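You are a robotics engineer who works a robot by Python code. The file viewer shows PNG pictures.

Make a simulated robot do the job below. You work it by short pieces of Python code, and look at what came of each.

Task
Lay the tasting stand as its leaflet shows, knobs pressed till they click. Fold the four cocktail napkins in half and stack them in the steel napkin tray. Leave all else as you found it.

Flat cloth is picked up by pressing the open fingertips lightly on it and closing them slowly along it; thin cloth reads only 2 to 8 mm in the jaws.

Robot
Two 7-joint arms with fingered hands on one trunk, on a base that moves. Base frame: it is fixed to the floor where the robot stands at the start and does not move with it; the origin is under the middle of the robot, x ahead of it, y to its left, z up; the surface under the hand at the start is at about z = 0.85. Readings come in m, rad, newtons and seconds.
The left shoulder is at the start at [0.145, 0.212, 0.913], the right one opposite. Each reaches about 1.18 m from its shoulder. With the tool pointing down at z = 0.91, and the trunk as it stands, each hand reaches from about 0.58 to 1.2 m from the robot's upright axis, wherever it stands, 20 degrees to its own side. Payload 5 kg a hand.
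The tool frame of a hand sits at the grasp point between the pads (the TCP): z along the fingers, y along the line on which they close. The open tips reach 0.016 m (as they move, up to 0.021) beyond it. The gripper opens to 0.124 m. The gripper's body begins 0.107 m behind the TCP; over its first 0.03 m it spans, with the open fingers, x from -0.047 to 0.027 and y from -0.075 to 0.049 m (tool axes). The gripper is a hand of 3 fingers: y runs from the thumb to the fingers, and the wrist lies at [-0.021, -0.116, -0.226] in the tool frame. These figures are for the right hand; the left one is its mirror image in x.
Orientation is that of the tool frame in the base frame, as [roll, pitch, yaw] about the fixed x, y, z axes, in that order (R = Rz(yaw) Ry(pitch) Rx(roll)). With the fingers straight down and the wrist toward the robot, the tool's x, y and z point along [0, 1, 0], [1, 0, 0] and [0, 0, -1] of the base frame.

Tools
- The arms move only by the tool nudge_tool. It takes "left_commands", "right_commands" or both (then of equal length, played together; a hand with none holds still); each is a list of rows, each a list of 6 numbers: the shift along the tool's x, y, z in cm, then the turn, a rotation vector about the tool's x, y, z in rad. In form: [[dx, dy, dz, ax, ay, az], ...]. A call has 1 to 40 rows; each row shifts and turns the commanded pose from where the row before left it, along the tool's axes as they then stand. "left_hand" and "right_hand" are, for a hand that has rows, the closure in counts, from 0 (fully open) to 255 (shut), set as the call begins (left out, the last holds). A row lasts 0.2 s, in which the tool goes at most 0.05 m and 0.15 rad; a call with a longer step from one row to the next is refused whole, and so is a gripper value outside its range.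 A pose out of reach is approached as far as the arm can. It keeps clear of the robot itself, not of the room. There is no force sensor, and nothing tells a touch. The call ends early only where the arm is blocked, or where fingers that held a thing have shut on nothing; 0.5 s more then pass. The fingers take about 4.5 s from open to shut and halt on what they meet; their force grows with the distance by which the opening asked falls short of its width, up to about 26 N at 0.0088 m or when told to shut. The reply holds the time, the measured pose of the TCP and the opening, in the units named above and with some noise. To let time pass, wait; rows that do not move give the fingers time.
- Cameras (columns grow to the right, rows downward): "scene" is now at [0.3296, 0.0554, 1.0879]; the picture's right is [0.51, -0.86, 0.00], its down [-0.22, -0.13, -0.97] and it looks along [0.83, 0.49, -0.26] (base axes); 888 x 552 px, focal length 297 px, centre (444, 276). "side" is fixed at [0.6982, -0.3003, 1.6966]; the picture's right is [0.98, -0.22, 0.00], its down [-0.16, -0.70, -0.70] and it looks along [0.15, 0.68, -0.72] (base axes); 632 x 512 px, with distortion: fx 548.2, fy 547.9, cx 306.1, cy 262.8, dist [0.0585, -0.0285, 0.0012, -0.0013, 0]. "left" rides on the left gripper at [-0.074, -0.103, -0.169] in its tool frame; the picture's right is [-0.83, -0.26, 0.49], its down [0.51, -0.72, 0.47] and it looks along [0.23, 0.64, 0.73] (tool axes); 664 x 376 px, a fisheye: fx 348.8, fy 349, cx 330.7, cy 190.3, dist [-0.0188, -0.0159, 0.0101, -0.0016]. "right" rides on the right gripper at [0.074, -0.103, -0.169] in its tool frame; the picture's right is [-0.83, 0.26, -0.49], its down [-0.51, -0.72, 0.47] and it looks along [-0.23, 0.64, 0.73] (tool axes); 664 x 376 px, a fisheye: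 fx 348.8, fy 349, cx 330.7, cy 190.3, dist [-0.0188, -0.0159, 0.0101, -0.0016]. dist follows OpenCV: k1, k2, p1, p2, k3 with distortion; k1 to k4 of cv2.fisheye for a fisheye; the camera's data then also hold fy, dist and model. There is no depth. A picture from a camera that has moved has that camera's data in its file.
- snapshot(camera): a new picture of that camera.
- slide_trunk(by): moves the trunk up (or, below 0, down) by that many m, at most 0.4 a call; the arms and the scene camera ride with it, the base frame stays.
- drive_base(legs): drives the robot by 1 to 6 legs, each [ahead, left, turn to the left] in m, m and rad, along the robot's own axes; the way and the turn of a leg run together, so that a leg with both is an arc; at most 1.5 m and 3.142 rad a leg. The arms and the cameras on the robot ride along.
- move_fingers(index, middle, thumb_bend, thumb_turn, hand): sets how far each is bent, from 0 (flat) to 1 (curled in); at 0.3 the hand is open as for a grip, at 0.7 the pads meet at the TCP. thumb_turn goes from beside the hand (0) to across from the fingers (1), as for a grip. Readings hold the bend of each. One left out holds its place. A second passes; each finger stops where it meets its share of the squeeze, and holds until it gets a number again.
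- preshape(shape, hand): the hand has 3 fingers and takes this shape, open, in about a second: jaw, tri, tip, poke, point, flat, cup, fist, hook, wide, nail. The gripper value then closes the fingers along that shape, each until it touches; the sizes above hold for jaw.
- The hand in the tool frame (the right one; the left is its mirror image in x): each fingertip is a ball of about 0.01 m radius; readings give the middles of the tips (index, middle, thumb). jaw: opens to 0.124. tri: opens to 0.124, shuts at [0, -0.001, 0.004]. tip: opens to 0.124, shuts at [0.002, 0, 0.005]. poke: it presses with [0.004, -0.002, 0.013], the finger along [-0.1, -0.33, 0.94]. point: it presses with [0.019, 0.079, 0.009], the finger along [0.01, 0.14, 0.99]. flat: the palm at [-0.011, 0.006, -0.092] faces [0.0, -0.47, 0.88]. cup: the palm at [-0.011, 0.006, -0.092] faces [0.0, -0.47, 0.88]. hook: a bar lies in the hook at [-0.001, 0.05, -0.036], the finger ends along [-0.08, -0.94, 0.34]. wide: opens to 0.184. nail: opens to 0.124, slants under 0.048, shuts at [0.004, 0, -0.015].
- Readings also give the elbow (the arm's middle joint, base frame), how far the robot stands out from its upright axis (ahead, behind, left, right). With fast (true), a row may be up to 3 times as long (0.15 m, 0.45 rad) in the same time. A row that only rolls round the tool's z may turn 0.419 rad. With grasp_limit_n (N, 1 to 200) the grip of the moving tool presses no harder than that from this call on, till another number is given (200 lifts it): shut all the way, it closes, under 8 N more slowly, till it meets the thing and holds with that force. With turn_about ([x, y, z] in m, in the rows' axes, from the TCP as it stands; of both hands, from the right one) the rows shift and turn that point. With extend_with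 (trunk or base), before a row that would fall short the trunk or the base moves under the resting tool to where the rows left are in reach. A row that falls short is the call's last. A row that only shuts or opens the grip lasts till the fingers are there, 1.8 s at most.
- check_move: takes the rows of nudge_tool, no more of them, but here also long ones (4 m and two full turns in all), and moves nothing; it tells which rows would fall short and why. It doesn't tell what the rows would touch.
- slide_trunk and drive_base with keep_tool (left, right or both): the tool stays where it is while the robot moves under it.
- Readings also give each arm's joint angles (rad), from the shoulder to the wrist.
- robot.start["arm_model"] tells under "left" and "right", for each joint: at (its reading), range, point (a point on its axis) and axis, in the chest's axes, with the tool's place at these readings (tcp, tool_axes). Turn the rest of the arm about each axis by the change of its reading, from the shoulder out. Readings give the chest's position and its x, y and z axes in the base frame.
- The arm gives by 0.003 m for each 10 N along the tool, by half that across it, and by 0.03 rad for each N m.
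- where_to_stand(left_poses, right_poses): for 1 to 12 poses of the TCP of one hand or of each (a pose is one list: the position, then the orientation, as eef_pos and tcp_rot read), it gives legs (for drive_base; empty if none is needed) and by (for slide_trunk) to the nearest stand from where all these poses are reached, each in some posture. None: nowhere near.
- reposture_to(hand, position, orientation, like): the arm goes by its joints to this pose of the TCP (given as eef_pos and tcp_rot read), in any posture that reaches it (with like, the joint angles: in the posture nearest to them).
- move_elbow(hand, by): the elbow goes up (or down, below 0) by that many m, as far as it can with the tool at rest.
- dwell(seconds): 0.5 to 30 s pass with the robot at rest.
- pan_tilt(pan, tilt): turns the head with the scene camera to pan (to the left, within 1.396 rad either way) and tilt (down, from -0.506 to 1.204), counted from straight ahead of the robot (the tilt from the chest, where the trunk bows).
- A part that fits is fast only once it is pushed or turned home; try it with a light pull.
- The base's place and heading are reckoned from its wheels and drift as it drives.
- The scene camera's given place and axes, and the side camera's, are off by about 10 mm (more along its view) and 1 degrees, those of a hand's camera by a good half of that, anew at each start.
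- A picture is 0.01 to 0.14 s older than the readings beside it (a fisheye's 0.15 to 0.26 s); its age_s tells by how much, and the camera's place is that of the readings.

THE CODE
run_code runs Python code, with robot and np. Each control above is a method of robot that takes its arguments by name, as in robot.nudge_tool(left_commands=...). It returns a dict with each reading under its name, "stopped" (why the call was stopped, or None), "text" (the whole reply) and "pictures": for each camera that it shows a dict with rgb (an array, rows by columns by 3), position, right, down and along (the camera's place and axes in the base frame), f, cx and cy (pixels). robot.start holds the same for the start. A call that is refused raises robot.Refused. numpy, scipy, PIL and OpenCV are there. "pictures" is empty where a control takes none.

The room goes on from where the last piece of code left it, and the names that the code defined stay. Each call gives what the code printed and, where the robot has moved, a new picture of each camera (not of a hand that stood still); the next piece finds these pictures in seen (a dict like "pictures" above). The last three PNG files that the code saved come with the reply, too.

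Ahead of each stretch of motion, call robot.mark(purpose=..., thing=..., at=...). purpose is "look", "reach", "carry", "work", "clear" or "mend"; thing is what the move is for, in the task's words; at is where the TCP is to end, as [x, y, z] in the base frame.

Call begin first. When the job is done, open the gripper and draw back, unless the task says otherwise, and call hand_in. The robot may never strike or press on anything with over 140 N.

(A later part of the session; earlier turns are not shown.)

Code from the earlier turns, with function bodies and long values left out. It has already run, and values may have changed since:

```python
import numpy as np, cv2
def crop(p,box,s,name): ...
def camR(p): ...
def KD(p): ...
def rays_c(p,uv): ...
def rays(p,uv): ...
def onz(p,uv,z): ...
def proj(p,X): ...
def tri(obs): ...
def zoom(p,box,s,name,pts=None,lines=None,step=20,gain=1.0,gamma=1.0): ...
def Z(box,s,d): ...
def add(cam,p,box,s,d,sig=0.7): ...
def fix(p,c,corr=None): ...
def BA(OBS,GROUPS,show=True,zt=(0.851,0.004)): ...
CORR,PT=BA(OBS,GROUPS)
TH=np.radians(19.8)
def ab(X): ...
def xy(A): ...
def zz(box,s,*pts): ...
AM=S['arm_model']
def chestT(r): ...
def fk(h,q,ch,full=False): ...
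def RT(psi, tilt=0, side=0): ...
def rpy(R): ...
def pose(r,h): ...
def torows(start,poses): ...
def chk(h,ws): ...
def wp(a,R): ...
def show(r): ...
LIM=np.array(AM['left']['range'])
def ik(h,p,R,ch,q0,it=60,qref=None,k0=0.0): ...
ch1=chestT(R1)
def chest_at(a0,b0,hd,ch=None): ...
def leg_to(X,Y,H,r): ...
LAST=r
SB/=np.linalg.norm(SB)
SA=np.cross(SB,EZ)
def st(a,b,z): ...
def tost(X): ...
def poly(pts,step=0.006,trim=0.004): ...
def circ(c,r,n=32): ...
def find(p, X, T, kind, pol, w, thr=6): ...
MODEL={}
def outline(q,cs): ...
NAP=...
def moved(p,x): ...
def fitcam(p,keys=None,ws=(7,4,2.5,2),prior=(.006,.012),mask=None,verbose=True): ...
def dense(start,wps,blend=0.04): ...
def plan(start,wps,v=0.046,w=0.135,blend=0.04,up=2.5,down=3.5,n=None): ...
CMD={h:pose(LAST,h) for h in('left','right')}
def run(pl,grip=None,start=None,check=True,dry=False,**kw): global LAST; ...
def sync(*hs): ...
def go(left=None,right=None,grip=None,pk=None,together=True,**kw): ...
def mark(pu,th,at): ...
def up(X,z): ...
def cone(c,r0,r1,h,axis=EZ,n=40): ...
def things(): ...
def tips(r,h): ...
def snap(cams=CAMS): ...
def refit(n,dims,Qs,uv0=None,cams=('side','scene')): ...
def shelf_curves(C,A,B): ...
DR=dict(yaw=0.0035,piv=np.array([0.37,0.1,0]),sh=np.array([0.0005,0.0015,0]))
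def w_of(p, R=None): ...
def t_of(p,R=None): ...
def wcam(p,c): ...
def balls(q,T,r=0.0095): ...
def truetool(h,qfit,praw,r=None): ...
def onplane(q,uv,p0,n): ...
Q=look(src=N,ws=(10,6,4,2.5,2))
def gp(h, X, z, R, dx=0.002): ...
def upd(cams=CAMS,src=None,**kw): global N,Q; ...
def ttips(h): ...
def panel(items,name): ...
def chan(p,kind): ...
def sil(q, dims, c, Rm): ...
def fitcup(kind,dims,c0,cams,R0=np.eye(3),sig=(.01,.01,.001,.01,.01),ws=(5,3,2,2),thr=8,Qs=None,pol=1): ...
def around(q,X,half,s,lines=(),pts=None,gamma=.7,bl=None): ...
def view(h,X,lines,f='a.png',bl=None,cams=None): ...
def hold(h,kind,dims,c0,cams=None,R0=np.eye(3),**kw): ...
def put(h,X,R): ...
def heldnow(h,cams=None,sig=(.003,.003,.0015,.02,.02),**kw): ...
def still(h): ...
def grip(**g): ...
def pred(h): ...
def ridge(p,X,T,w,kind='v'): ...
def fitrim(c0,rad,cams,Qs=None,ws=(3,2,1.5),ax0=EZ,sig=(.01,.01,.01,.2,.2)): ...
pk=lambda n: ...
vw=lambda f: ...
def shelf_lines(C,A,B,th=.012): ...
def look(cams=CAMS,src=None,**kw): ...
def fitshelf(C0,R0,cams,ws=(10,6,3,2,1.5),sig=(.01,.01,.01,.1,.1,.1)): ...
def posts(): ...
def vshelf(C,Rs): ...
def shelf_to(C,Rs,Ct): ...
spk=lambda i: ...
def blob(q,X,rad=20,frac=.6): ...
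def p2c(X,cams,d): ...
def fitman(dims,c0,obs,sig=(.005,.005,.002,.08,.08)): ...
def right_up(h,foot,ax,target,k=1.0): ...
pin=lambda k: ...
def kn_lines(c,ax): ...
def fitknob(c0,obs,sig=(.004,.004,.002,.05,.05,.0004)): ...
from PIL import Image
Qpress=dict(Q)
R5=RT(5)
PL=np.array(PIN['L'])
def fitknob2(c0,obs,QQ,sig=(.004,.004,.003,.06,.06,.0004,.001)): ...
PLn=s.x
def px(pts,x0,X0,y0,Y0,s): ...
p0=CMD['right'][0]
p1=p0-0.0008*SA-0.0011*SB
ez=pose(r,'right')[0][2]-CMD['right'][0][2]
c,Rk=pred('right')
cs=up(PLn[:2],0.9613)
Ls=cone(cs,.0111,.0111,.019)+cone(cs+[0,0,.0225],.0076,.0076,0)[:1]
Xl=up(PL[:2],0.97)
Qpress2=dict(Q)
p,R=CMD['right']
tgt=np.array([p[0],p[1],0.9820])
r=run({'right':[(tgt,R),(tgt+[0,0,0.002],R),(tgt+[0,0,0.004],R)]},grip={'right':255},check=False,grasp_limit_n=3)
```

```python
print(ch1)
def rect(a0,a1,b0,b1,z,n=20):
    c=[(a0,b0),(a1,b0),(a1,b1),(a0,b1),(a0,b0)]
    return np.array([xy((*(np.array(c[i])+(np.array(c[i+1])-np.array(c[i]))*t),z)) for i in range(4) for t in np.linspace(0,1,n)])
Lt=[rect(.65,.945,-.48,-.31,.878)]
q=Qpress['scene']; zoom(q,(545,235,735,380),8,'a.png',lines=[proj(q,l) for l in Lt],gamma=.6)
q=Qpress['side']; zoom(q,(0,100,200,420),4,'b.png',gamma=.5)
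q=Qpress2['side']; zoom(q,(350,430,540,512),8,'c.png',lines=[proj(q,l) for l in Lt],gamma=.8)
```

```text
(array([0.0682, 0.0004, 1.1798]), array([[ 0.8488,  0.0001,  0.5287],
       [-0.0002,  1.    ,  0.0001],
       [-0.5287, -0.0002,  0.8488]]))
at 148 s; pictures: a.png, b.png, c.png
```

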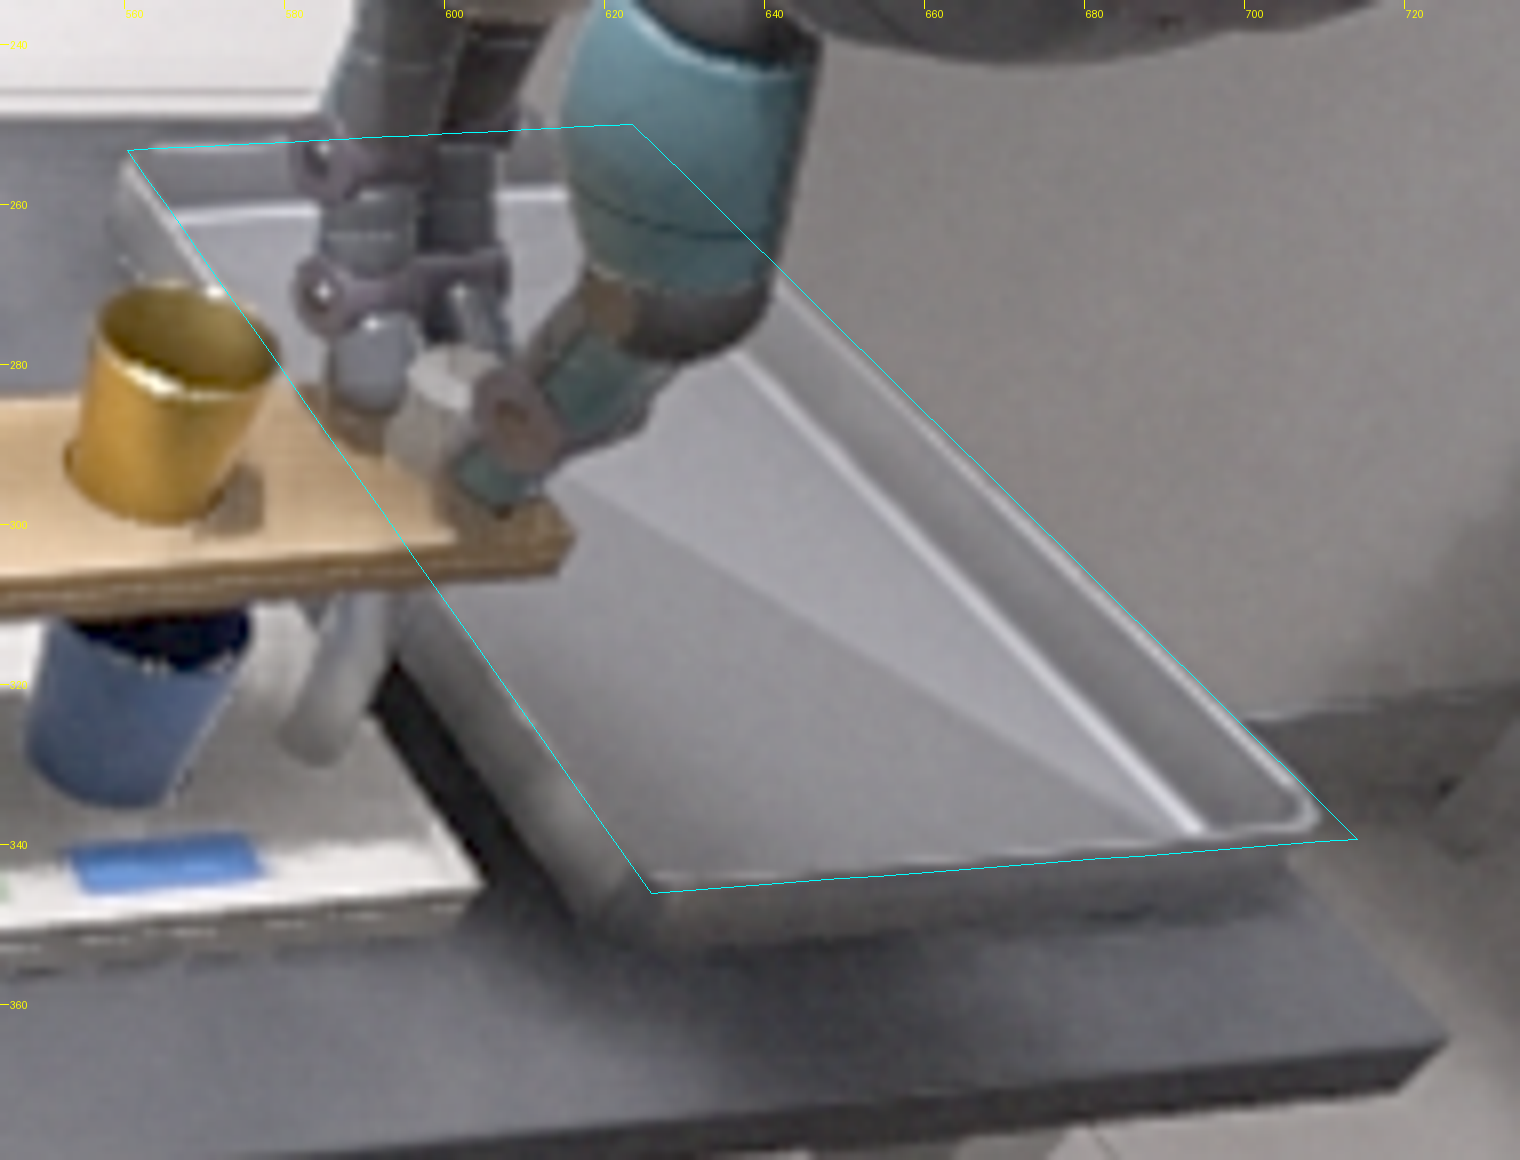

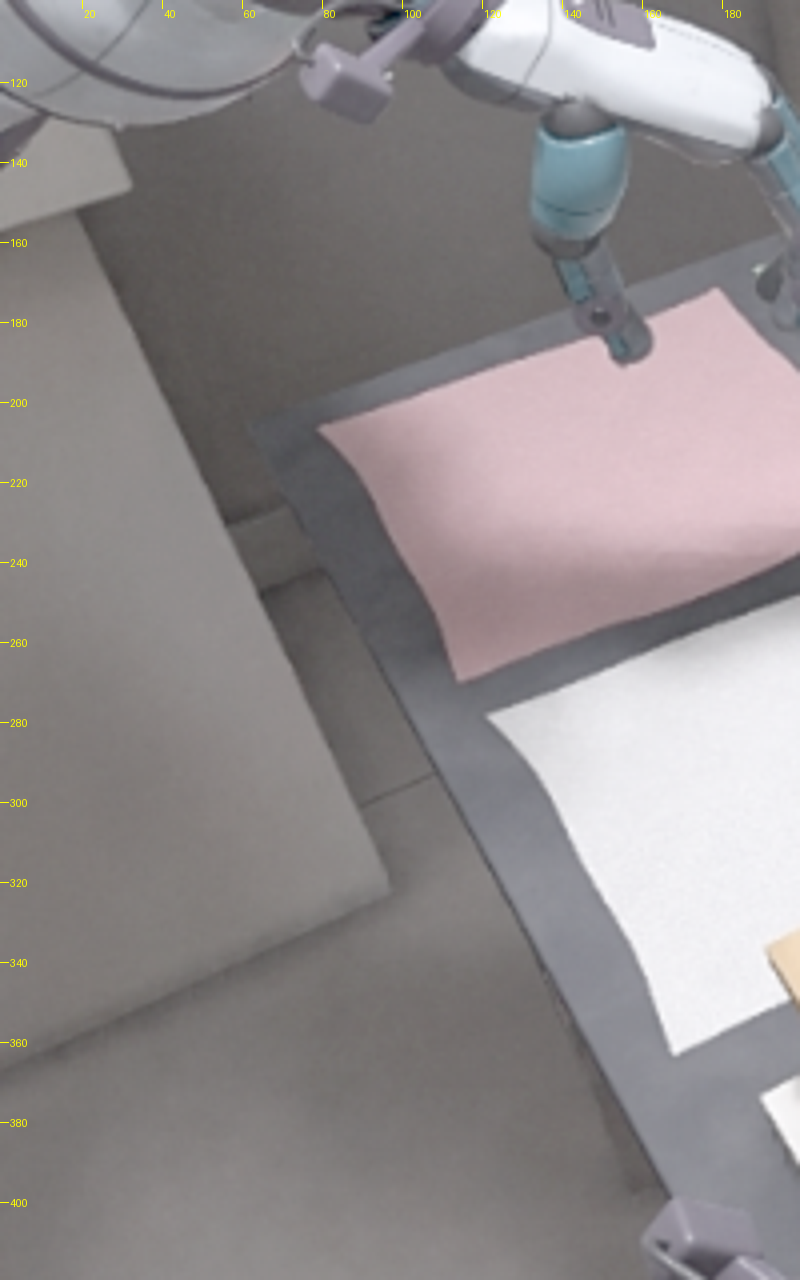

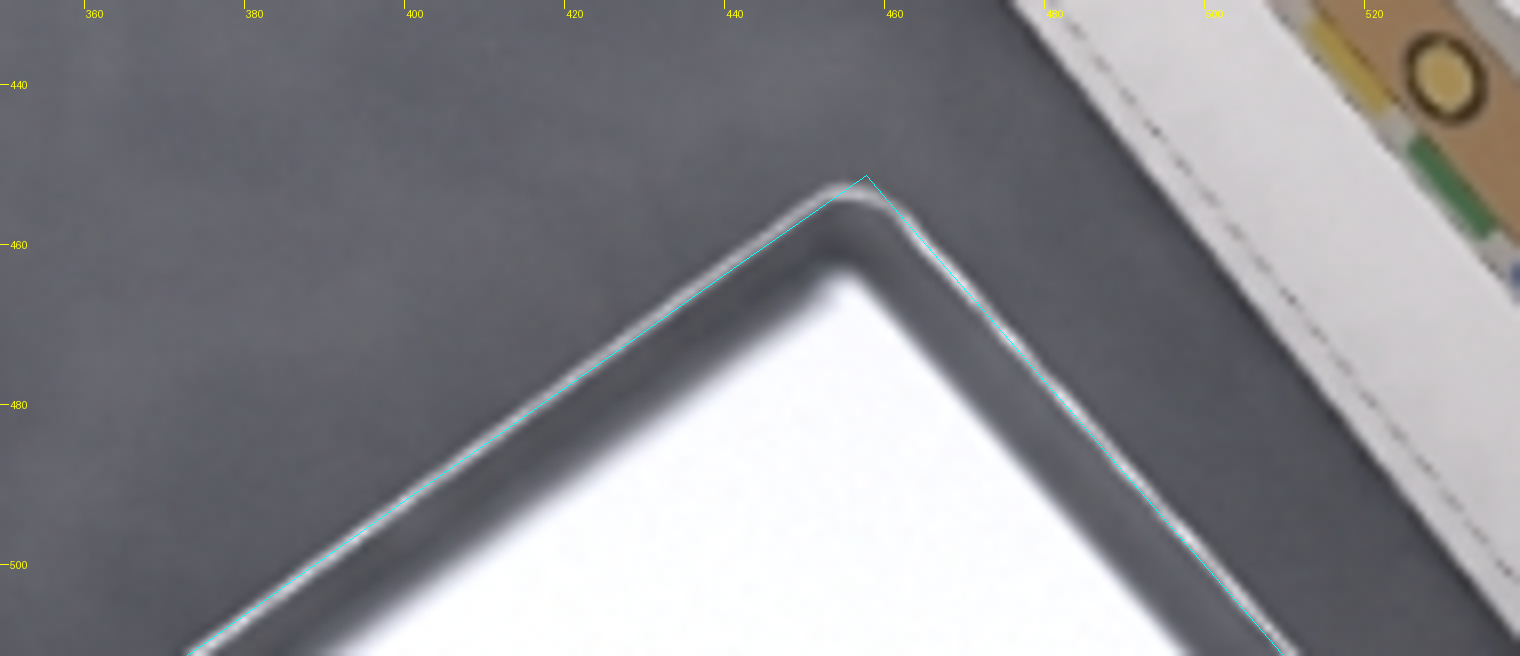

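```python
q=Qpress['side']
print('cabinet foot',ab(onz(q,np.array([(97,322),(0,366)]),0)))
for z in(.85,.9,.95): print(z,ab(onz(q,np.array([(18,152),(32,146),(0,157)]),z)))
print('wall foot',ab(onz(q,np.array([(65,247),(80,242)]),0)))
print(robot.start['stands out'], robot.start['chest position'])
qL0=np.array(LAST['left_joint angles']); qR0=np.array(LAST['right_joint angles'])
def tryp(a0,b0,hd,poses,ch=None,q0=None):
    c=chest_at(a0,b0,np.radians(hd)+TH,ch); out={}
    for h,(A,R) in poses.items():
        q,e,pts=ik(h,xy(np.array(A)),R,c,(q0 or {'left':qL0,'right':qR0})[h],it=150)
        m=np.minimum(q-LIM[:,0],LIM[:,1]-q)
        out[h]=(q,e,pts,m.min(),m.argmin())
    return out
def rep(o): return ' | '.join(f"{h[0]} e{v[1]*1e3:.0f} m{v[3]:.2f}(j{v[4]+1}) el{np.round(ab(v[2][3]),2)} q{np.round(v[0],1)}" for h,v in o.items())
print('OPT1 white, left far')
for a0 in(0.0,0.1,0.2,0.3):
    print(a0,rep(tryp(a0,.228,0,{'left':((.862,.228,.866),RT(-90)),'right':((.667,.228,.866),RT(90))})))
print('OPT2 white')
for a0 in(-0.1,0.0,0.1,0.2):
    print(a0,rep(tryp(a0,.228,0,{'left':((.764,.328,.866),RT(0)),'right':((.764,.128,.866),RT(0))})))
```

```text
cabinet foot [[ 0.5649  1.0562  0.    ]
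 [ 0.2131  1.0505 -0.    ]]
0.85 [[0.5673 0.9398 0.85  ]
 [0.6048 0.9484 0.85  ]
 [0.5232 0.9416 0.85  ]]
0.9 [[0.5665 0.8533 0.9   ]
 [0.6018 0.8615 0.9   ]
 [0.5251 0.855  0.9   ]]
0.95 [[0.5657 0.7669 0.95  ]
 [0.5988 0.7745 0.95  ]
 [0.5269 0.7685 0.95  ]]
wall foot [[0.5799 1.5455 0.    ]
 [0.6441 1.5413 0.    ]]
[0.69, 0.3, 0.76, 0.44] [0.1311, 0.0001, 0.9268]
OPT1 white, left far
0.0 l e122 m0.00(j2) el[0.5  0.67 1.19] q[-0.9  2.6  1.2  1.2  2.3 -0.9 -1.1] | r e0 m0.67(j4) el[ 0.47 -0.27  1.15] q[ 2.1  0.7 -1.7  1.8  1.8 -0.9 -0.6]
0.1 l e12 m0.00(j2) el[0.6  0.67 1.22] q[-0.9  2.6  1.2  1.5  2.2 -0.8 -0.9] | r e0 m0.41(j4) el[ 0.55 -0.3   1.17] q[ 2.1  0.8 -1.8  2.1  1.7 -0.8 -0.4]
0.2 l e0 m0.09(j2) el[0.68 0.71 1.23] q[-0.8  2.5  1.1  1.9  2.  -0.7 -0.7] | r e0 m0.16(j4) el[ 0.63 -0.32  1.18] q[ 2.2  0.8 -1.8  2.4  1.5 -0.7 -0.1]
0.3 l e0 m0.17(j2) el[0.75 0.74 1.24] q[-0.8  2.4  1.1  2.1  1.8 -0.6 -0.4] | r e43 m0.00(j4) el[ 0.72 -0.32  1.17] q[ 2.2  0.9 -1.9  2.5  1.2 -0.8  0.2]
OPT2 white
-0.1 l e0 m0.03(j2) el[0.39 0.69 1.23] q[-0.8  2.5  1.2  1.7  1.  -1.   1.3] | r e0 m0.85(j3) el[ 0.39 -0.24  1.16] q[ 2.1  0.7 -1.7  1.7  0.9 -1.1  1.2]
0.0 l e0 m0.13(j2) el[0.46 0.73 1.23] q[-0.8  2.4  1.1  2.   0.9 -1.1  1.5] | r e0 m0.56(j4) el[ 0.46 -0.29  1.16] q[ 2.1  0.8 -1.7  2.   0.9 -1.2  1.4]
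0.1 l e0 m0.20(j2) el[0.54 0.75 1.24] q[-0.8  2.4  1.1  2.2  0.8 -1.2  1.6] | r e0 m0.30(j4) el[ 0.53 -0.31  1.17] q[ 2.1  0.8 -1.8  2.2  0.8 -1.3  1.5]
0.2 l e0 m0.07(j4) el[0.63 0.77 1.24] q[-0.8  2.3  1.1  2.4  0.8 -1.3  1.8] | r e0 m0.07(j4) el[ 0.62 -0.33  1.16] q[ 2.1  0.9 -1.8  2.4  0.7 -1.5  1.7]
at 148 s; pictures: none, as the robot has not moved
```

```python
print(AM['left']['range'],AM['right']['range'])
import time
def scan(poses,a0s,b0s,hds):
    res=[]
    for a0 in a0s:
        for b0 in b0s:
            for hd in hds:
                o=tryp(a0,b0,hd,poses)
                sc=min(v[3]-v[1]*20 for v in o.values()); res.append((sc,a0,b0,hd,o))
    res.sort(key=lambda x:-x[0]); return res
t0=time.time()
CEN={'white':(.764,.228),'pink':(.76,.506),'blue':(1.044,.231),'green':(1.04,.51),'tray':(.798,-.43)}
def o1(c,z=.866): return {'left':((c[0]-.097,c[1],z),RT(-90)),'right':((c[0]+.097,c[1],z),RT(90))}
for k in('white','blue'):
    c=CEN[k]
    res=scan(o1(c),(0.05,.15,.25),(c[1]-.2,c[1]-.1,c[1]),(-15,0,15))
    print(k,time.time()-t0)
    for sc,a0,b0,hd,o in res[:6]: print(round(sc,2),a0,round(b0,2),hd,rep(o))
```

```text
[[-1.15192, 2.96706], [-0.40143, 2.56563], [-2.56563, 2.56563], [0.03491, 2.51327], [-2.86234, 2.86234], [-2.00713, 2.00713], [-3.00197, 3.00197]] [[-1.15192, 2.96706], [-0.40143, 2.56563], [-2.56563, 2.56563], [0.03491, 2.51327], [-2.86234, 2.86234], [-2.00713, 2.00713], [-3.00197, 3.00197]]
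white 0.35073280334472656
0.45 0.05 0.03 0 l e0 m0.45(j2) el[0.4  0.63 1.25] q[-0.6  2.1  0.9  2.   2.2 -0.8 -1.1] | r e0 m0.59(j2) el[ 0.61 -0.24  1.11] q[ 2.   0.2 -1.5  1.2  1.9 -1.  -0.7]
0.39 0.05 0.23 -15 l e0 m0.39(j4) el[0.54 0.72 1.27] q[-0.6  2.1  0.8  2.1  1.9 -0.6 -0.5] | r e0 m0.54(j2) el[ 0.53 -0.15  1.11] q[ 2.   0.1 -1.5  1.1  2.  -1.1 -1. ]
0.38 0.05 0.13 -15 l e0 m0.38(j4) el[0.47 0.69 1.25] q[-0.4  1.9  0.7  2.1  2.  -0.7 -0.8] | r e0 m0.38(j2) el[ 0.55 -0.18  1.11] q[ 2.  -0.  -1.5  1.   1.9 -1.1 -0.9]
0.31 0.05 0.13 0 l e0 m0.31(j2) el[0.46 0.69 1.24] q[-0.7  2.3  1.1  2.   2.1 -0.7 -0.8] | r e0 m0.77(j2) el[ 0.59 -0.22  1.12] q[ 2.   0.4 -1.6  1.3  1.9 -1.  -0.8]
0.28 0.15 0.03 0 l e0 m0.29(j4) el[0.44 0.66 1.26] q[-0.4  2.   0.7  2.2  2.1 -0.7 -0.9] | r e0 m0.70(j2) el[ 0.7  -0.29  1.13] q[ 2.1  0.3 -1.6  1.5  1.8 -0.9 -0.4]
0.26 0.15 0.13 0 l e0 m0.26(j4) el[0.51 0.72 1.24] q[-0.7  2.1  1.   2.3  1.9 -0.6 -0.6] | r e0 m0.87(j4) el[ 0.67 -0.28  1.14] q[ 2.1  0.5 -1.6  1.6  1.8 -0.9 -0.5]
blue 1.266960859298706
0.35 0.25 0.03 0 l e0 m0.35(j2) el[0.64 0.61 1.24] q[-0.7  2.2  1.   1.7  2.3 -0.8 -1.1] | r e0 m0.42(j2) el[ 0.81 -0.15  1.11] q[ 2.   0.  -1.5  0.8  1.9 -1.1 -1. ]
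0.33 0.25 0.23 -15 l e0 m0.41(j2) el[0.76 0.71 1.24] q[-0.7  2.2  1.   1.9  2.1 -0.7 -0.7] | r e0 m0.33(j2) el[ 0.75 -0.05  1.11] q[ 2.  -0.1 -1.5  0.6  2.  -1.3 -1.2]
0.21 0.25 0.13 0 l e0 m0.21(j2) el[0.69 0.66 1.23] q[-0.8  2.4  1.1  1.8  2.2 -0.8 -0.9] | r e0 m0.62(j2) el[ 0.81 -0.15  1.11] q[ 2.   0.2 -1.5  0.9  2.  -1.1 -1. ]
0.12 0.25 0.13 -15 l e0 m0.56(j2) el[0.7  0.67 1.25] q[-0.6  2.   0.8  1.9  2.2 -0.7 -0.9] | r e0 m0.13(j2) el[ 0.75 -0.05  1.12] q[ 2.  -0.3 -1.5  0.5  2.  -1.3 -1.2]
0.06 0.25 0.23 0 l e0 m0.06(j2) el[0.74 0.7  1.23] q[-0.8  2.5  1.2  1.8  2.1 -0.7 -0.8] | r e0 m0.78(j2) el[ 0.79 -0.12  1.11] q[ 2.   0.4 -1.5  1.   2.  -1.2 -1. ]
-0.01 0.25 0.03 15 l e0 m0.00(j2) el[0.62 0.59 1.22] q[-0.9  2.6  1.2  1.6  2.3 -0.9 -1.2] | r e0 m0.86(j2) el[ 0.86 -0.21  1.12] q[ 2.   0.5 -1.5  1.1  1.9 -1.  -0.8]
at 148 s; pictures: none, as the robot has not moved
```

```python
def armsph(h,q,ch):
    p,R,pts,axs=fk(h,q,ch,True); S,E,W=pts[1],pts[3],pts[5]; out=[]
    for t,r in((0,.075),(.3,.07),(.6,.07),(.85,.07)): out.append((S+(E-S)*t,r))
    for t,r in((0,.07),(.15,.06),(.3,.06),(.45,.072),(.58,.072),(.7,.06),(.85,.045),(1,.055)): out.append((E+(W-E)*t,r))
    sx=1 if h=='right' else -1
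    for X,r in(((-.018,-.075,-.18),.04),((-.01,-.03,-.14),.04),((-.005,.02,-.11),.033),((.074,-.103,-.172),.022),((0,-.045,-.07),.024)):
        out.append((p+R@(np.array(X)*[sx,1,1]),r))
    return out,pts
def sphl(q,sp):
    L=[]
    for c,r in sp:
        d=c-q['position']; D=np.linalg.norm(d); d/=D
        if D>r*1.3 and d@q['along']>0.3: L.append(proj(q,cone(c,r*D/np.sqrt(D*D-r*r),r,0,d)[0]))
    return L
sp=[]
for h in('left','right'):
    s_,pts=armsph(h,LAST[h+'_joint angles'],chestT(LAST)); sp+=[(w_of(c),r) for c,r in s_]; print(h,np.round(ab(pts),3),ab(np.array(LAST[h+'_elbow'])))
zoom(Q['side'],(0,0,400,512),2.5,'a.png',lines=sphl(Q['side'],sp),step=50)
zoom(Q['scene'],(0,0,888,400),2,'b.png',lines=sphl(Q['scene'],sp),step=50)
```

```text
left [[0.247 0.201 1.169]
 [0.294 0.27  1.169]
 [0.349 0.399 1.139]
 [0.509 0.691 1.087]
 [0.582 0.59  1.162]
 [0.671 0.342 1.305]
 [0.703 0.336 1.261]] [0.5093 0.6914 1.0869]
right [[ 0.104 -0.012  1.169]
 [ 0.058 -0.081  1.169]
 [ 0.156 -0.185  1.187]
 [ 0.41  -0.401  1.228]
 [ 0.489 -0.279  1.225]
 [ 0.586  0.005  1.21 ]
 [ 0.618  0.008  1.166]] [ 0.4102 -0.4017  1.2289]
at 148 s; pictures: a.png, b.png
```

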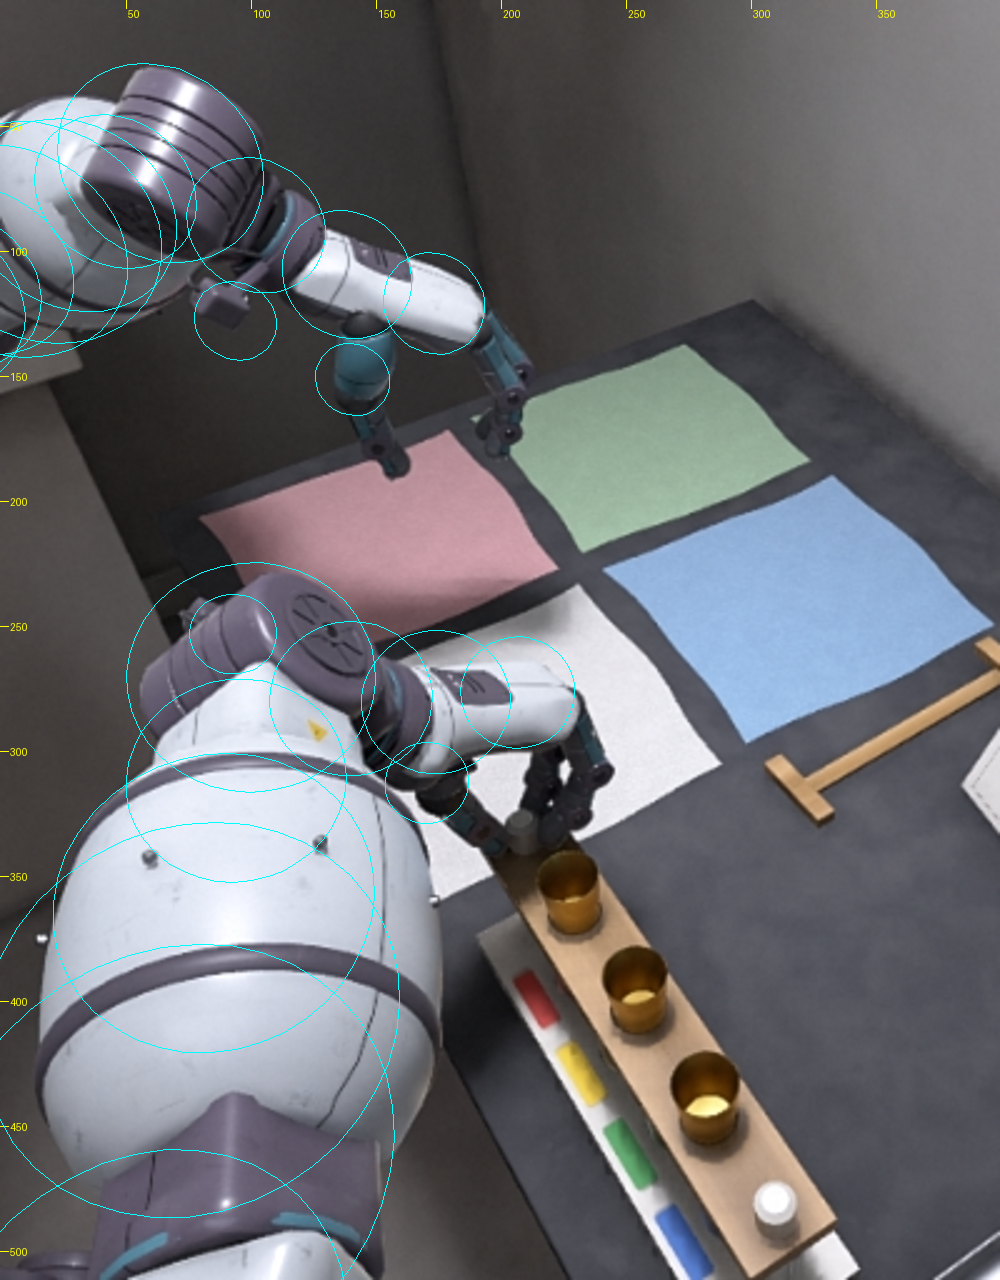

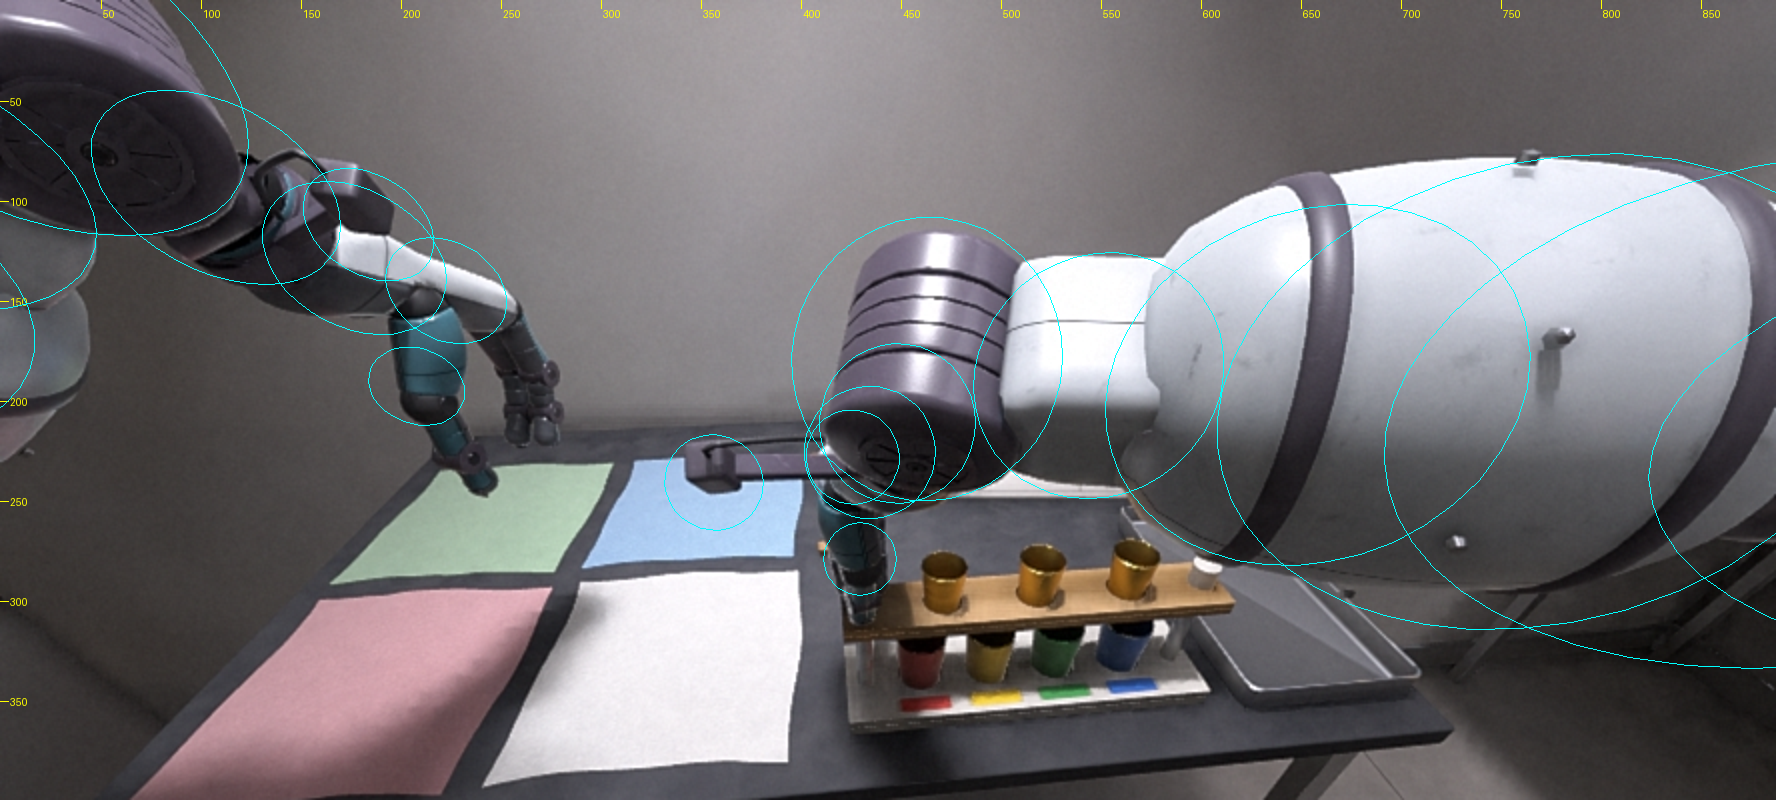

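```python
def armsph(h,q,ch):
    p,R,pts,axs=fk(h,q,ch,True); S,E,W=pts[1],pts[3],pts[5]; out=[]
    for t,r in((.3,.07),(.6,.07),(.85,.07),(1,.07)): out.append((S+(E-S)*t,r))
    u=pts[4]-W; u/=np.linalg.norm(u)
    for d,r in((0,.058),(.06,.045),(.12,.06),(.17,.072),(.22,.072),(.28,.06),(.34,.06)): out.append((W+u*d,r))
    sx=1 if h=='right' else -1
    for X,r in(((-.018,-.075,-.18),.04),((-.01,-.03,-.14),.04),((-.005,.02,-.11),.033),((.074,-.103,-.175),.02),((0,-.045,-.07),.024),((-.004,.055,-.075),.025)):
        out.append((p+R@(np.array(X)*[sx,1,1]),r))
    return out,pts
BOX={'stand':((.658,-.283,.85),(.753,.054,.962)),'brass':((.68,-.225,.96),(.732,-.005,1.002)),'knobs':((.69,-.275,.96),(.72,.046,.985)),'wall':((1.285,-3,0),(2,3,3)),'cab':((-2,1.0,0),(.62,2,.85))}
LF=np.array([(1.03+(0.15+.03*t)*s-.03*t,-.023-.417*t,.854+.261*s) for t in np.linspace(0,1,12) for s in np.linspace(0,1,10)])
def clear(sp):
    best=(9,None)
    for i,(c,r) in enumerate(sp):
        A=ab(c)
        for k,(lo,hi) in BOX.items():
            d=np.linalg.norm(np.maximum(0,np.maximum(np.array(lo)-A,A-np.array(hi))))-r
            if d<best[0]: best=(d,f'{k}{i}')
        d=np.linalg.norm(LF-A,axis=1).min()-r
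        if d<best[0]: best=(d,f'leaf{i}')
    return best
def scan(poses,a0s,b0s,hds,ch=None):
    res=[]
    for a0 in a0s:
        for b0 in b0s:
            for hd in hds:
                o=tryp(a0,b0,hd,poses,ch); c=chest_at(a0,b0,np.radians(hd)+TH,ch)
                cl=min(clear(armsph(h,v[0],c)[0]) for h,v in o.items())
                sc=min(min(v[3]-v[1]*20 for v in o.values()),cl[0]*8); res.append((sc,a0,b0,hd,o,cl))
    res.sort(key=lambda x:-x[0]); return res
def o1L(c,z=.866): return {'left':((c[0]+.097,c[1],z),RT(-90)),'right':((c[0]-.097,c[1],z),RT(90))}
for nm,fn in(('rightfar',o1),('leftfar',o1L)):
  for k in('white','blue','tray'):
    c=CEN[k]
    res=scan(fn(c,.885 if k=='tray' else .866),(0.05,.12,.19,.26),c[1]+np.arange(-.4,.41,.1),(-45,-30,-15,0,15,30))
    print(nm,k)
    for sc,a0,b0,hd,o,cl in res[:5]: print(round(sc,2),a0,round(b0,2),hd,round(cl[0],3),cl[1],rep(o))
```

```text
rightfar white
0.51 0.19 -0.17 15 0.092 stand14 l e0 m0.51(j4) el[0.32 0.51 1.26] q[-0.5  2.   0.7  2.   2.3 -0.9 -1.4] | r e0 m0.67(j2) el[ 0.8  -0.32  1.14] q[ 2.1  0.3 -1.7  1.5  1.6 -0.8 -0.1]
0.42 0.12 -0.17 15 0.07 brass8 l e0 m0.42(j2) el[0.31 0.5  1.26] q[-0.6  2.1  0.9  1.8  2.4 -1.  -1.4] | r e0 m0.63(j2) el[ 0.73 -0.3   1.13] q[ 2.   0.2 -1.6  1.3  1.7 -0.9 -0.3]
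0.4 0.12 -0.07 0 0.05 brass8 l e0 m0.44(j4) el[0.35 0.59 1.24] q[-0.4  1.9  0.6  2.1  2.2 -0.9 -1.2] | r e0 m0.47(j2) el[ 0.68 -0.28  1.12] q[ 2.   0.1 -1.6  1.3  1.8 -0.9 -0.5]
0.39 0.19 -0.07 15 0.092 stand14 l e0 m0.39(j4) el[0.37 0.6  1.27] q[-0.6  2.1  0.8  2.1  2.3 -0.8 -1.2] | r e0 m0.84(j4) el[ 0.8  -0.32  1.15] q[ 2.1  0.5 -1.7  1.7  1.6 -0.8 -0.1]
0.36 0.26 -0.17 15 0.092 stand14 l e0 m0.36(j4) el[0.32 0.53 1.25] q[-0.3  1.9  0.6  2.2  2.3 -1.  -1.4] | r e0 m0.68(j2) el[ 0.88 -0.33  1.15] q[ 2.1  0.3 -1.7  1.7  1.5 -0.8  0.1]
rightfar blue
0.33 0.26 0.23 -15 0.041 brass3 l e0 m0.41(j2) el[0.77 0.71 1.24] q[-0.7  2.2  1.   1.9  2.  -0.7 -0.7] | r e0 m0.36(j2) el[ 0.76 -0.07  1.11] q[ 2.  -0.  -1.5  0.7  2.  -1.3 -1.2]
0.3 0.26 0.03 0 0.037 leaf6 l e0 m0.36(j2) el[0.64 0.61 1.24] q[-0.7  2.2  1.   1.8  2.3 -0.8 -1.1] | r e0 m0.45(j2) el[ 0.82 -0.17  1.11] q[ 2.   0.  -1.5  0.8  1.9 -1.1 -0.9]
0.23 0.26 0.33 -15 0.039 brass3 l e0 m0.23(j2) el[0.82 0.74 1.24] q[-0.8  2.3  1.1  1.9  1.9 -0.6 -0.5] | r e0 m0.50(j2) el[ 0.74 -0.03  1.11] q[ 2.   0.1 -1.5  0.8  2.  -1.3 -1.3]
0.22 0.26 0.13 0 0.04 leaf6 l e0 m0.22(j2) el[0.7  0.66 1.24] q[-0.8  2.3  1.1  1.8  2.2 -0.8 -0.9] | r e0 m0.64(j2) el[ 0.81 -0.16  1.11] q[ 2.   0.2 -1.5  1.   2.  -1.1 -1. ]
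0.19 0.26 -0.17 15 0.028 leaf6 l e0 m0.19(j2) el[0.56 0.45 1.22] q[-0.8  2.4  1.1  1.4  2.4 -1.1 -1.5] | r e0 m0.41(j2) el[ 0.85 -0.2   1.12] q[ 2.   0.  -1.5  0.6  1.9 -1.1 -0.8]
rightfar tray
0.48 0.19 -0.83 15 0.073 knobs11 l e0 m0.48(j5) el[ 0.34 -0.15  1.27] q[-0.5  2.1  0.8  1.9  2.4 -1.  -1.4] | r e0 m0.66(j2) el[ 0.8  -0.97  1.14] q[ 2.1  0.3 -1.6  1.4  1.7 -0.9 -0.2]
0.44 0.12 -0.63 0 0.073 knobs11 l e0 m0.44(j4) el[ 0.44 -0.01  1.26] q[-0.5  2.1  0.8  2.1  2.2 -0.8 -1. ] | r e0 m0.64(j2) el[ 0.68 -0.92  1.13] q[ 2.   0.2 -1.6  1.3  1.8 -1.  -0.6]
0.44 0.12 -0.73 0 0.073 knobs11 l e0 m0.51(j4) el[ 0.38 -0.08  1.25] q[-0.4  1.9  0.7  2.   2.3 -0.9 -1.2] | r e0 m0.44(j2) el[ 0.68 -0.92  1.12] q[ 2.   0.  -1.5  1.1  1.8 -1.  -0.6]
0.43 0.05 -0.43 -15 0.073 knobs11 l e0 m0.43(j2) el[0.54 0.06 1.27] q[-0.6  2.1  0.9  2.   2.  -0.6 -0.6] | r e0 m0.47(j2) el[ 0.54 -0.78  1.12] q[ 2.   0.1 -1.5  1.   2.  -1.2 -1. ]
0.42 0.26 -0.83 15 0.073 knobs11 l e0 m0.42(j4) el[ 0.35 -0.14  1.26] q[-0.4  2.   0.7  2.1  2.3 -1.  -1.4] | r e0 m0.68(j2) el[ 0.88 -0.98  1.16] q[ 2.1  0.3 -1.7  1.6  1.6 -0.8 -0. ]
leftfar white
0.54 0.12 0.43 -45 0.067 knobs4 l e0 m0.58(j4) el[0.75 0.74 1.23] q[-0.4  1.8  0.7  1.9  1.8 -0.6 -0.4] | r e0 m0.58(j2) el[ 0.33 -0.15  1.11] q[ 2.   0.2 -1.6  1.7  2.  -1.1 -1. ]
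0.51 0.12 0.53 -45 0.067 knobs4 l e0 m0.51(j2) el[0.79 0.74 1.25] q[-0.6  2.1  0.8  1.8  1.9 -0.6 -0.3] | r e0 m0.68(j2) el[ 0.29 -0.08  1.11] q[ 2.   0.3 -1.6  1.6  2.  -1.2 -1.1]
0.51 0.19 0.53 -45 0.067 knobs4 l e0 m0.51(j2) el[0.85 0.75 1.27] q[-0.5  2.1  0.7  2.   1.6 -0.5  0. ] | r e0 m0.71(j4) el[ 0.31 -0.11  1.12] q[ 2.   0.4 -1.6  1.8  2.  -1.2 -1.1]
0.49 0.05 0.53 -45 0.067 knobs4 l e0 m0.49(j2) el[0.72 0.73 1.24] q[-0.7  2.1  0.9  1.6  2.1 -0.6 -0.5] | r e0 m0.55(j2) el[ 0.27 -0.04  1.1 ] q[ 2.   0.1 -1.5  1.4  2.  -1.3 -1.2]
0.48 0.05 0.33 -30 0.06 brass6 l e0 m0.48(j1) el[0.65 0.69 1.24] q[-0.7  2.1  0.9  1.7  2.2 -0.7 -0.8] | r e0 m0.66(j2) el[ 0.38 -0.21  1.12] q[ 2.   0.3 -1.6  1.7  1.9 -1.  -0.8]
leftfar blue
0.37 0.26 0.03 -15 0.061 brass3 l e0 m0.37(j1) el[0.77 0.51 1.22] q[-0.8  2.1  1.   1.3  2.5 -1.  -1.4] | r e0 m0.38(j2) el[ 0.76 -0.27  1.12] q[ 2.  -0.  -1.6  1.4  1.8 -0.9 -0.5]
0.32 0.26 0.23 -30 0.04 brass3 l e0 m0.50(j1) el[0.84 0.62 1.23] q[-0.7  2.   0.9  1.5  2.4 -0.8 -1.1] | r e0 m0.40(j2) el[ 0.66 -0.2   1.11] q[ 2.  -0.  -1.6  1.4  1.9 -1.1 -0.8]
0.32 0.26 0.33 -30 0.04 brass10 l e0 m0.40(j2) el[0.88 0.66 1.23] q[-0.7  2.2  1.   1.4  2.3 -0.8 -1. ] | r e0 m0.55(j2) el[ 0.62 -0.16  1.11] q[ 2.   0.1 -1.6  1.4  2.  -1.1 -0.9]
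0.31 0.26 0.53 -45 0.039 brass8 l e0 m0.43(j1) el[0.94 0.7  1.23] q[-0.7  2.1  0.9  1.4  2.2 -0.7 -0.7] | r e0 m0.39(j2) el[0.54 0.02 1.1 ] q[ 2.  -0.  -1.5  1.1  2.  -1.4 -1.3]
0.31 0.26 0.13 -15 0.057 brass3 l e0 m0.31(j2) el[0.8  0.57 1.22] q[-0.8  2.3  1.   1.3  2.4 -0.9 -1.2] | r e0 m0.57(j2) el[ 0.74 -0.26  1.12] q[ 2.   0.2 -1.6  1.5  1.8 -0.9 -0.6]
leftfar tray
0.54 0.12 -0.43 -30 0.067 stand16 l e0 m0.69(j4) el[0.66 0.02 1.23] q[-0.5  1.9  0.8  1.8  2.1 -0.8 -0.8] | r e0 m0.54(j2) el[ 0.49 -0.92  1.14] q[ 2.1  0.1 -1.6  1.7  1.8 -1.  -0.6]
0.53 0.19 -0.33 -30 0.067 stand16 l e0 m0.53(j4) el[0.76 0.07 1.26] q[-0.5  2.   0.8  2.   1.9 -0.6 -0.5] | r e0 m0.54(j4) el[ 0.48 -0.91  1.15] q[ 2.1  0.4 -1.7  2.   1.9 -0.9 -0.6]
0.53 0.19 -0.13 -45 0.067 stand16 l e0 m0.53(j2) el[0.85 0.1  1.26] q[-0.5  2.   0.8  1.9  1.8 -0.6 -0.1] | r e0 m0.75(j2) el[ 0.33 -0.76  1.12] q[ 2.   0.4 -1.6  1.7  2.  -1.2 -1.1]
0.52 0.12 -0.23 -45 0.067 stand16 l e0 m0.67(j4) el[0.75 0.08 1.23] q[-0.4  1.8  0.8  1.8  1.9 -0.7 -0.5] | r e0 m0.52(j2) el[ 0.35 -0.79  1.12] q[ 2.   0.1 -1.6  1.6  2.  -1.2 -1. ]
0.52 0.12 -0.33 -30 0.067 stand16 l e0 m0.52(j2) el[0.71 0.05 1.25] q[-0.6  2.   0.9  1.8  2.1 -0.7 -0.7] | r e0 m0.71(j2) el[ 0.44 -0.88  1.13] q[ 2.1  0.3 -1.6  1.8  1.9 -1.  -0.8]
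at 148 s; pictures: none, as the robot has not moved
```

```python
x,y,hd=LAST['robot x, y, heading']; A0=ab(np.array([x,y,0])); print(A0,np.degrees(hd-TH))
o=tryp(A0[0],A0[1],np.degrees(hd-TH),o1L(CEN['white'])); print(rep(o),[clear(armsph(h,v[0],chestT(LAST))[0]) for h,v in o.items()])
# outlines
def outline(k): return ab(MODEL['n'+k][0])
import matplotlib
```

```text
[0.1066 0.1434 0.    ] -33.60828286265284
l e0 m0.62(j4) el[0.58 0.66 1.15] q[-0.2  1.5  0.7  1.9  2.  -1.  -0.9] | r e0 m0.33(j2) el[ 0.49 -0.28  1.13] q[ 2.1 -0.1 -1.7  1.7  1.8 -0.9 -0.5] [(np.float64(0.13359230207320621), 'stand16'), (np.float64(0.046142124690943295), 'brass7')]
Traceback (most recent call last):
  File "code88", line 5, in <module>
    import matplotlib
ModuleNotFoundError: No module named 'matplotlib'
at 148 s; pictures: none, as the robot has not moved
```

```python
def outline(k): return ab(MODEL['n'+k][0])
def centreline(k,inset=0.028):
    O=outline(k); C=np.array([ab(np.array(PT[c])) for c in NAP[k]]); c=C.mean(0)
    d=O-c; side=np.where(np.abs(d[:,0])>np.abs(d[:,1]),np.where(d[:,0]>0,'F','N'),np.where(d[:,1]>0,'L','R'))
    f={s:np.polyfit(O[side==s][:,0],O[side==s][:,1],1) for s in 'LR'}
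    mid=lambda a:(np.polyval(f['L'],a)+np.polyval(f['R'],a))/2
    e={s:O[(side==s)&(np.abs(d[:,1])<0.04)][:,0].mean() for s in 'FN'}
    print(k,'near/far edge at the middle',{s:round(v,4) for s,v in e.items()},'mid b',round(mid(e['N']),4),round(mid(e['F']),4),'width',round(np.polyval(f['L'],c[0])-np.polyval(f['R'],c[0]),4),'z',O[:,2].mean().round(4))
    aN,aF=e['N']+inset,e['F']-inset
    return np.array([aN,mid(aN)]),np.array([aF,mid(aF)])
CL={k:centreline(k) for k in NAP}; print(CL)
im=np.full((1100,1150,3),255,np.uint8)
for k in NAP:
    for a,b,_ in outline(k): cv2.circle(im,(int((0.66-b)*1900),int((1.19-a)*1900)),2,(0,0,0),-1)
    for a,b in CL[k]: cv2.circle(im,(int((0.66-b)*1900),int((1.19-a)*1900)),6,(255,0,0),-1)
Image.fromarray(im).save('a.png')
```

```text
white near/far edge at the middle {'F': np.float64(0.8959), 'N': np.float64(0.6423)} mid b 0.2269 0.2204 width 0.2501 z 0.8494
blue near/far edge at the middle {'F': np.float64(1.1769), 'N': np.float64(0.9252)} mid b 0.2313 0.2246 width 0.2495 z 0.8494
green near/far edge at the middle {'F': np.float64(1.1725), 'N': np.float64(0.918)} mid b 0.5108 0.5045 width 0.2491 z 0.8494
pink near/far edge at the middle {'F': np.float64(0.8924), 'N': np.float64(0.6392)} mid b 0.5061 0.4994 width 0.2497 z 0.8494
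{'white': (array([0.6703, 0.2261]), array([0.8679, 0.2211])), 'blue': (array([0.9532, 0.2305]), array([1.1489, 0.2253])), 'green': (array([0.946 , 0.5101]), array([1.1445, 0.5052])), 'pink': (array([0.6672, 0.5054]), array([0.8644, 0.5001]))}
at 148 s; pictures: a.png
```

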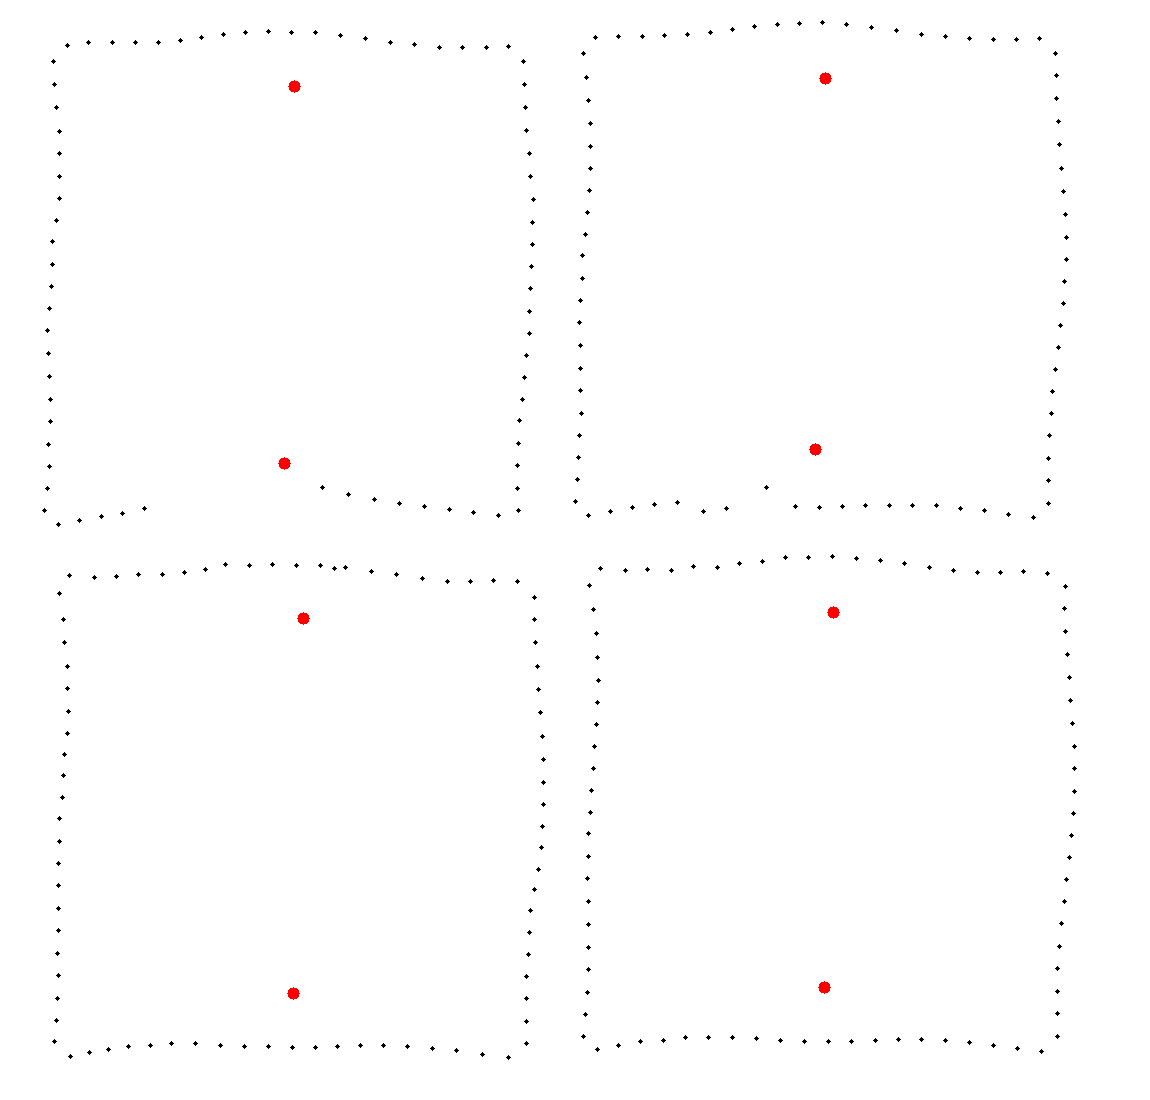

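```python
def sim(pl,r=None,verbose=True):
    r=r or LAST; ch=chestT(r); q={h:np.array(r[h+'_joint angles']) for h in('left','right')}
    N=max(len(v) for v in pl.values()); worst={'room':(9,),'self':(9,),'lim':(9,)}
    for i in range(N):
        S={}
        for h in q:
            if h in pl:
                p,R=pl[h][min(i,len(pl[h])-1)]; q[h],e,_=ik(h,p,R,ch,q[h],it=4)
            S[h]=armsph(h,q[h],ch)[0]; c=clear([(w_of(c),rr) for c,rr in S[h]])
            if c[0]<worst['room'][0]: worst['room']=(round(c[0],3),h,c[1],i)
            m=np.minimum(q[h]-LIM[:,0],LIM[:,1]-q[h])
            if m.min()<worst['lim'][0]: worst['lim']=(round(m.min(),2),h,int(m.argmin())+1,i)
        d=min((np.linalg.norm(c1-c2)-r1-r2,j,k) for j,(c1,r1) in enumerate(S['left']) for k,(c2,r2) in enumerate(S['right']))
        if d[0]<worst['self'][0]: worst['self']=(round(d[0],3),d[1],d[2],i)
    if verbose: print(N,worst,{h:np.round(ab(fk(h,q[h],ch,True)[2][3]),2) for h in q})
    return q
def both(W,**pk):
    pl={h:plan(CMD[h],w,**pk) for h,w in W.items()}; n=max(len(v) for v in pl.values())
    return {h:plan(CMD[h],w,**{**pk,'n':n}) for h,w in W.items()}
def now():
    ch=chestT(LAST)
    for h in('left','right'): print(h,'clear',clear([(w_of(c),r) for c,r in armsph(h,LAST[h+'_joint angles'],ch)[0]]))
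OFF0={'left':xy(np.array([.005,.002,-.002])),'right':xy(np.array([.0035,-.002,-.002]))}
PSI={'left':-91.5,'right':88.5}
def told(h,A,psi=None,tilt=0):
    p,R=t_of(xy(np.array(A,float))-OFF0[h]+DR['sh']*0,RT(PSI[h] if psi is None else psi,tilt)); return p,R
nR,nL=CL['white']
p0=CMD['right'][0]
W={'right':[(up(p0[:2],1.035),R5,0.02),(*told('right',(0.685,0.14,1.035),45),0.05),(*told('right',(*nR,0.96)),0.04),told('right',(*nR,0.892))],
   'left':[(*told('left',(0.87,0.29,1.05),-45),0.05),(*told('left',(*nL,0.96)),0.04),told('left',(*nL,0.892))]}
pl=both(W); sim(pl); run(pl,dry=True)
```

```text
16 {'room': (np.float64(0.054), 'right', 'brass7', 15), 'self': (np.float64(0.099), 14, 13, 11), 'lim': (np.float64(0.13), 'left', 4, 0)} {'left': array([0.58, 0.65, 1.16]), 'right': array([ 0.49, -0.29,  1.11])}
CHECK 16 every row is in reach
left fingertips at the last pose, as now bent (base frame): [[0.741, 0.459, 0.89], [0.764, 0.467, 0.889], [0.727, 0.531, 0.89]]
right fingertips at the last pose, as now bent (base frame): [[0.539, 0.452, 0.889], [0.563, 0.459, 0.889], [0.557, 0.423, 0.891]]
at 148 s; pictures: scene, side
```

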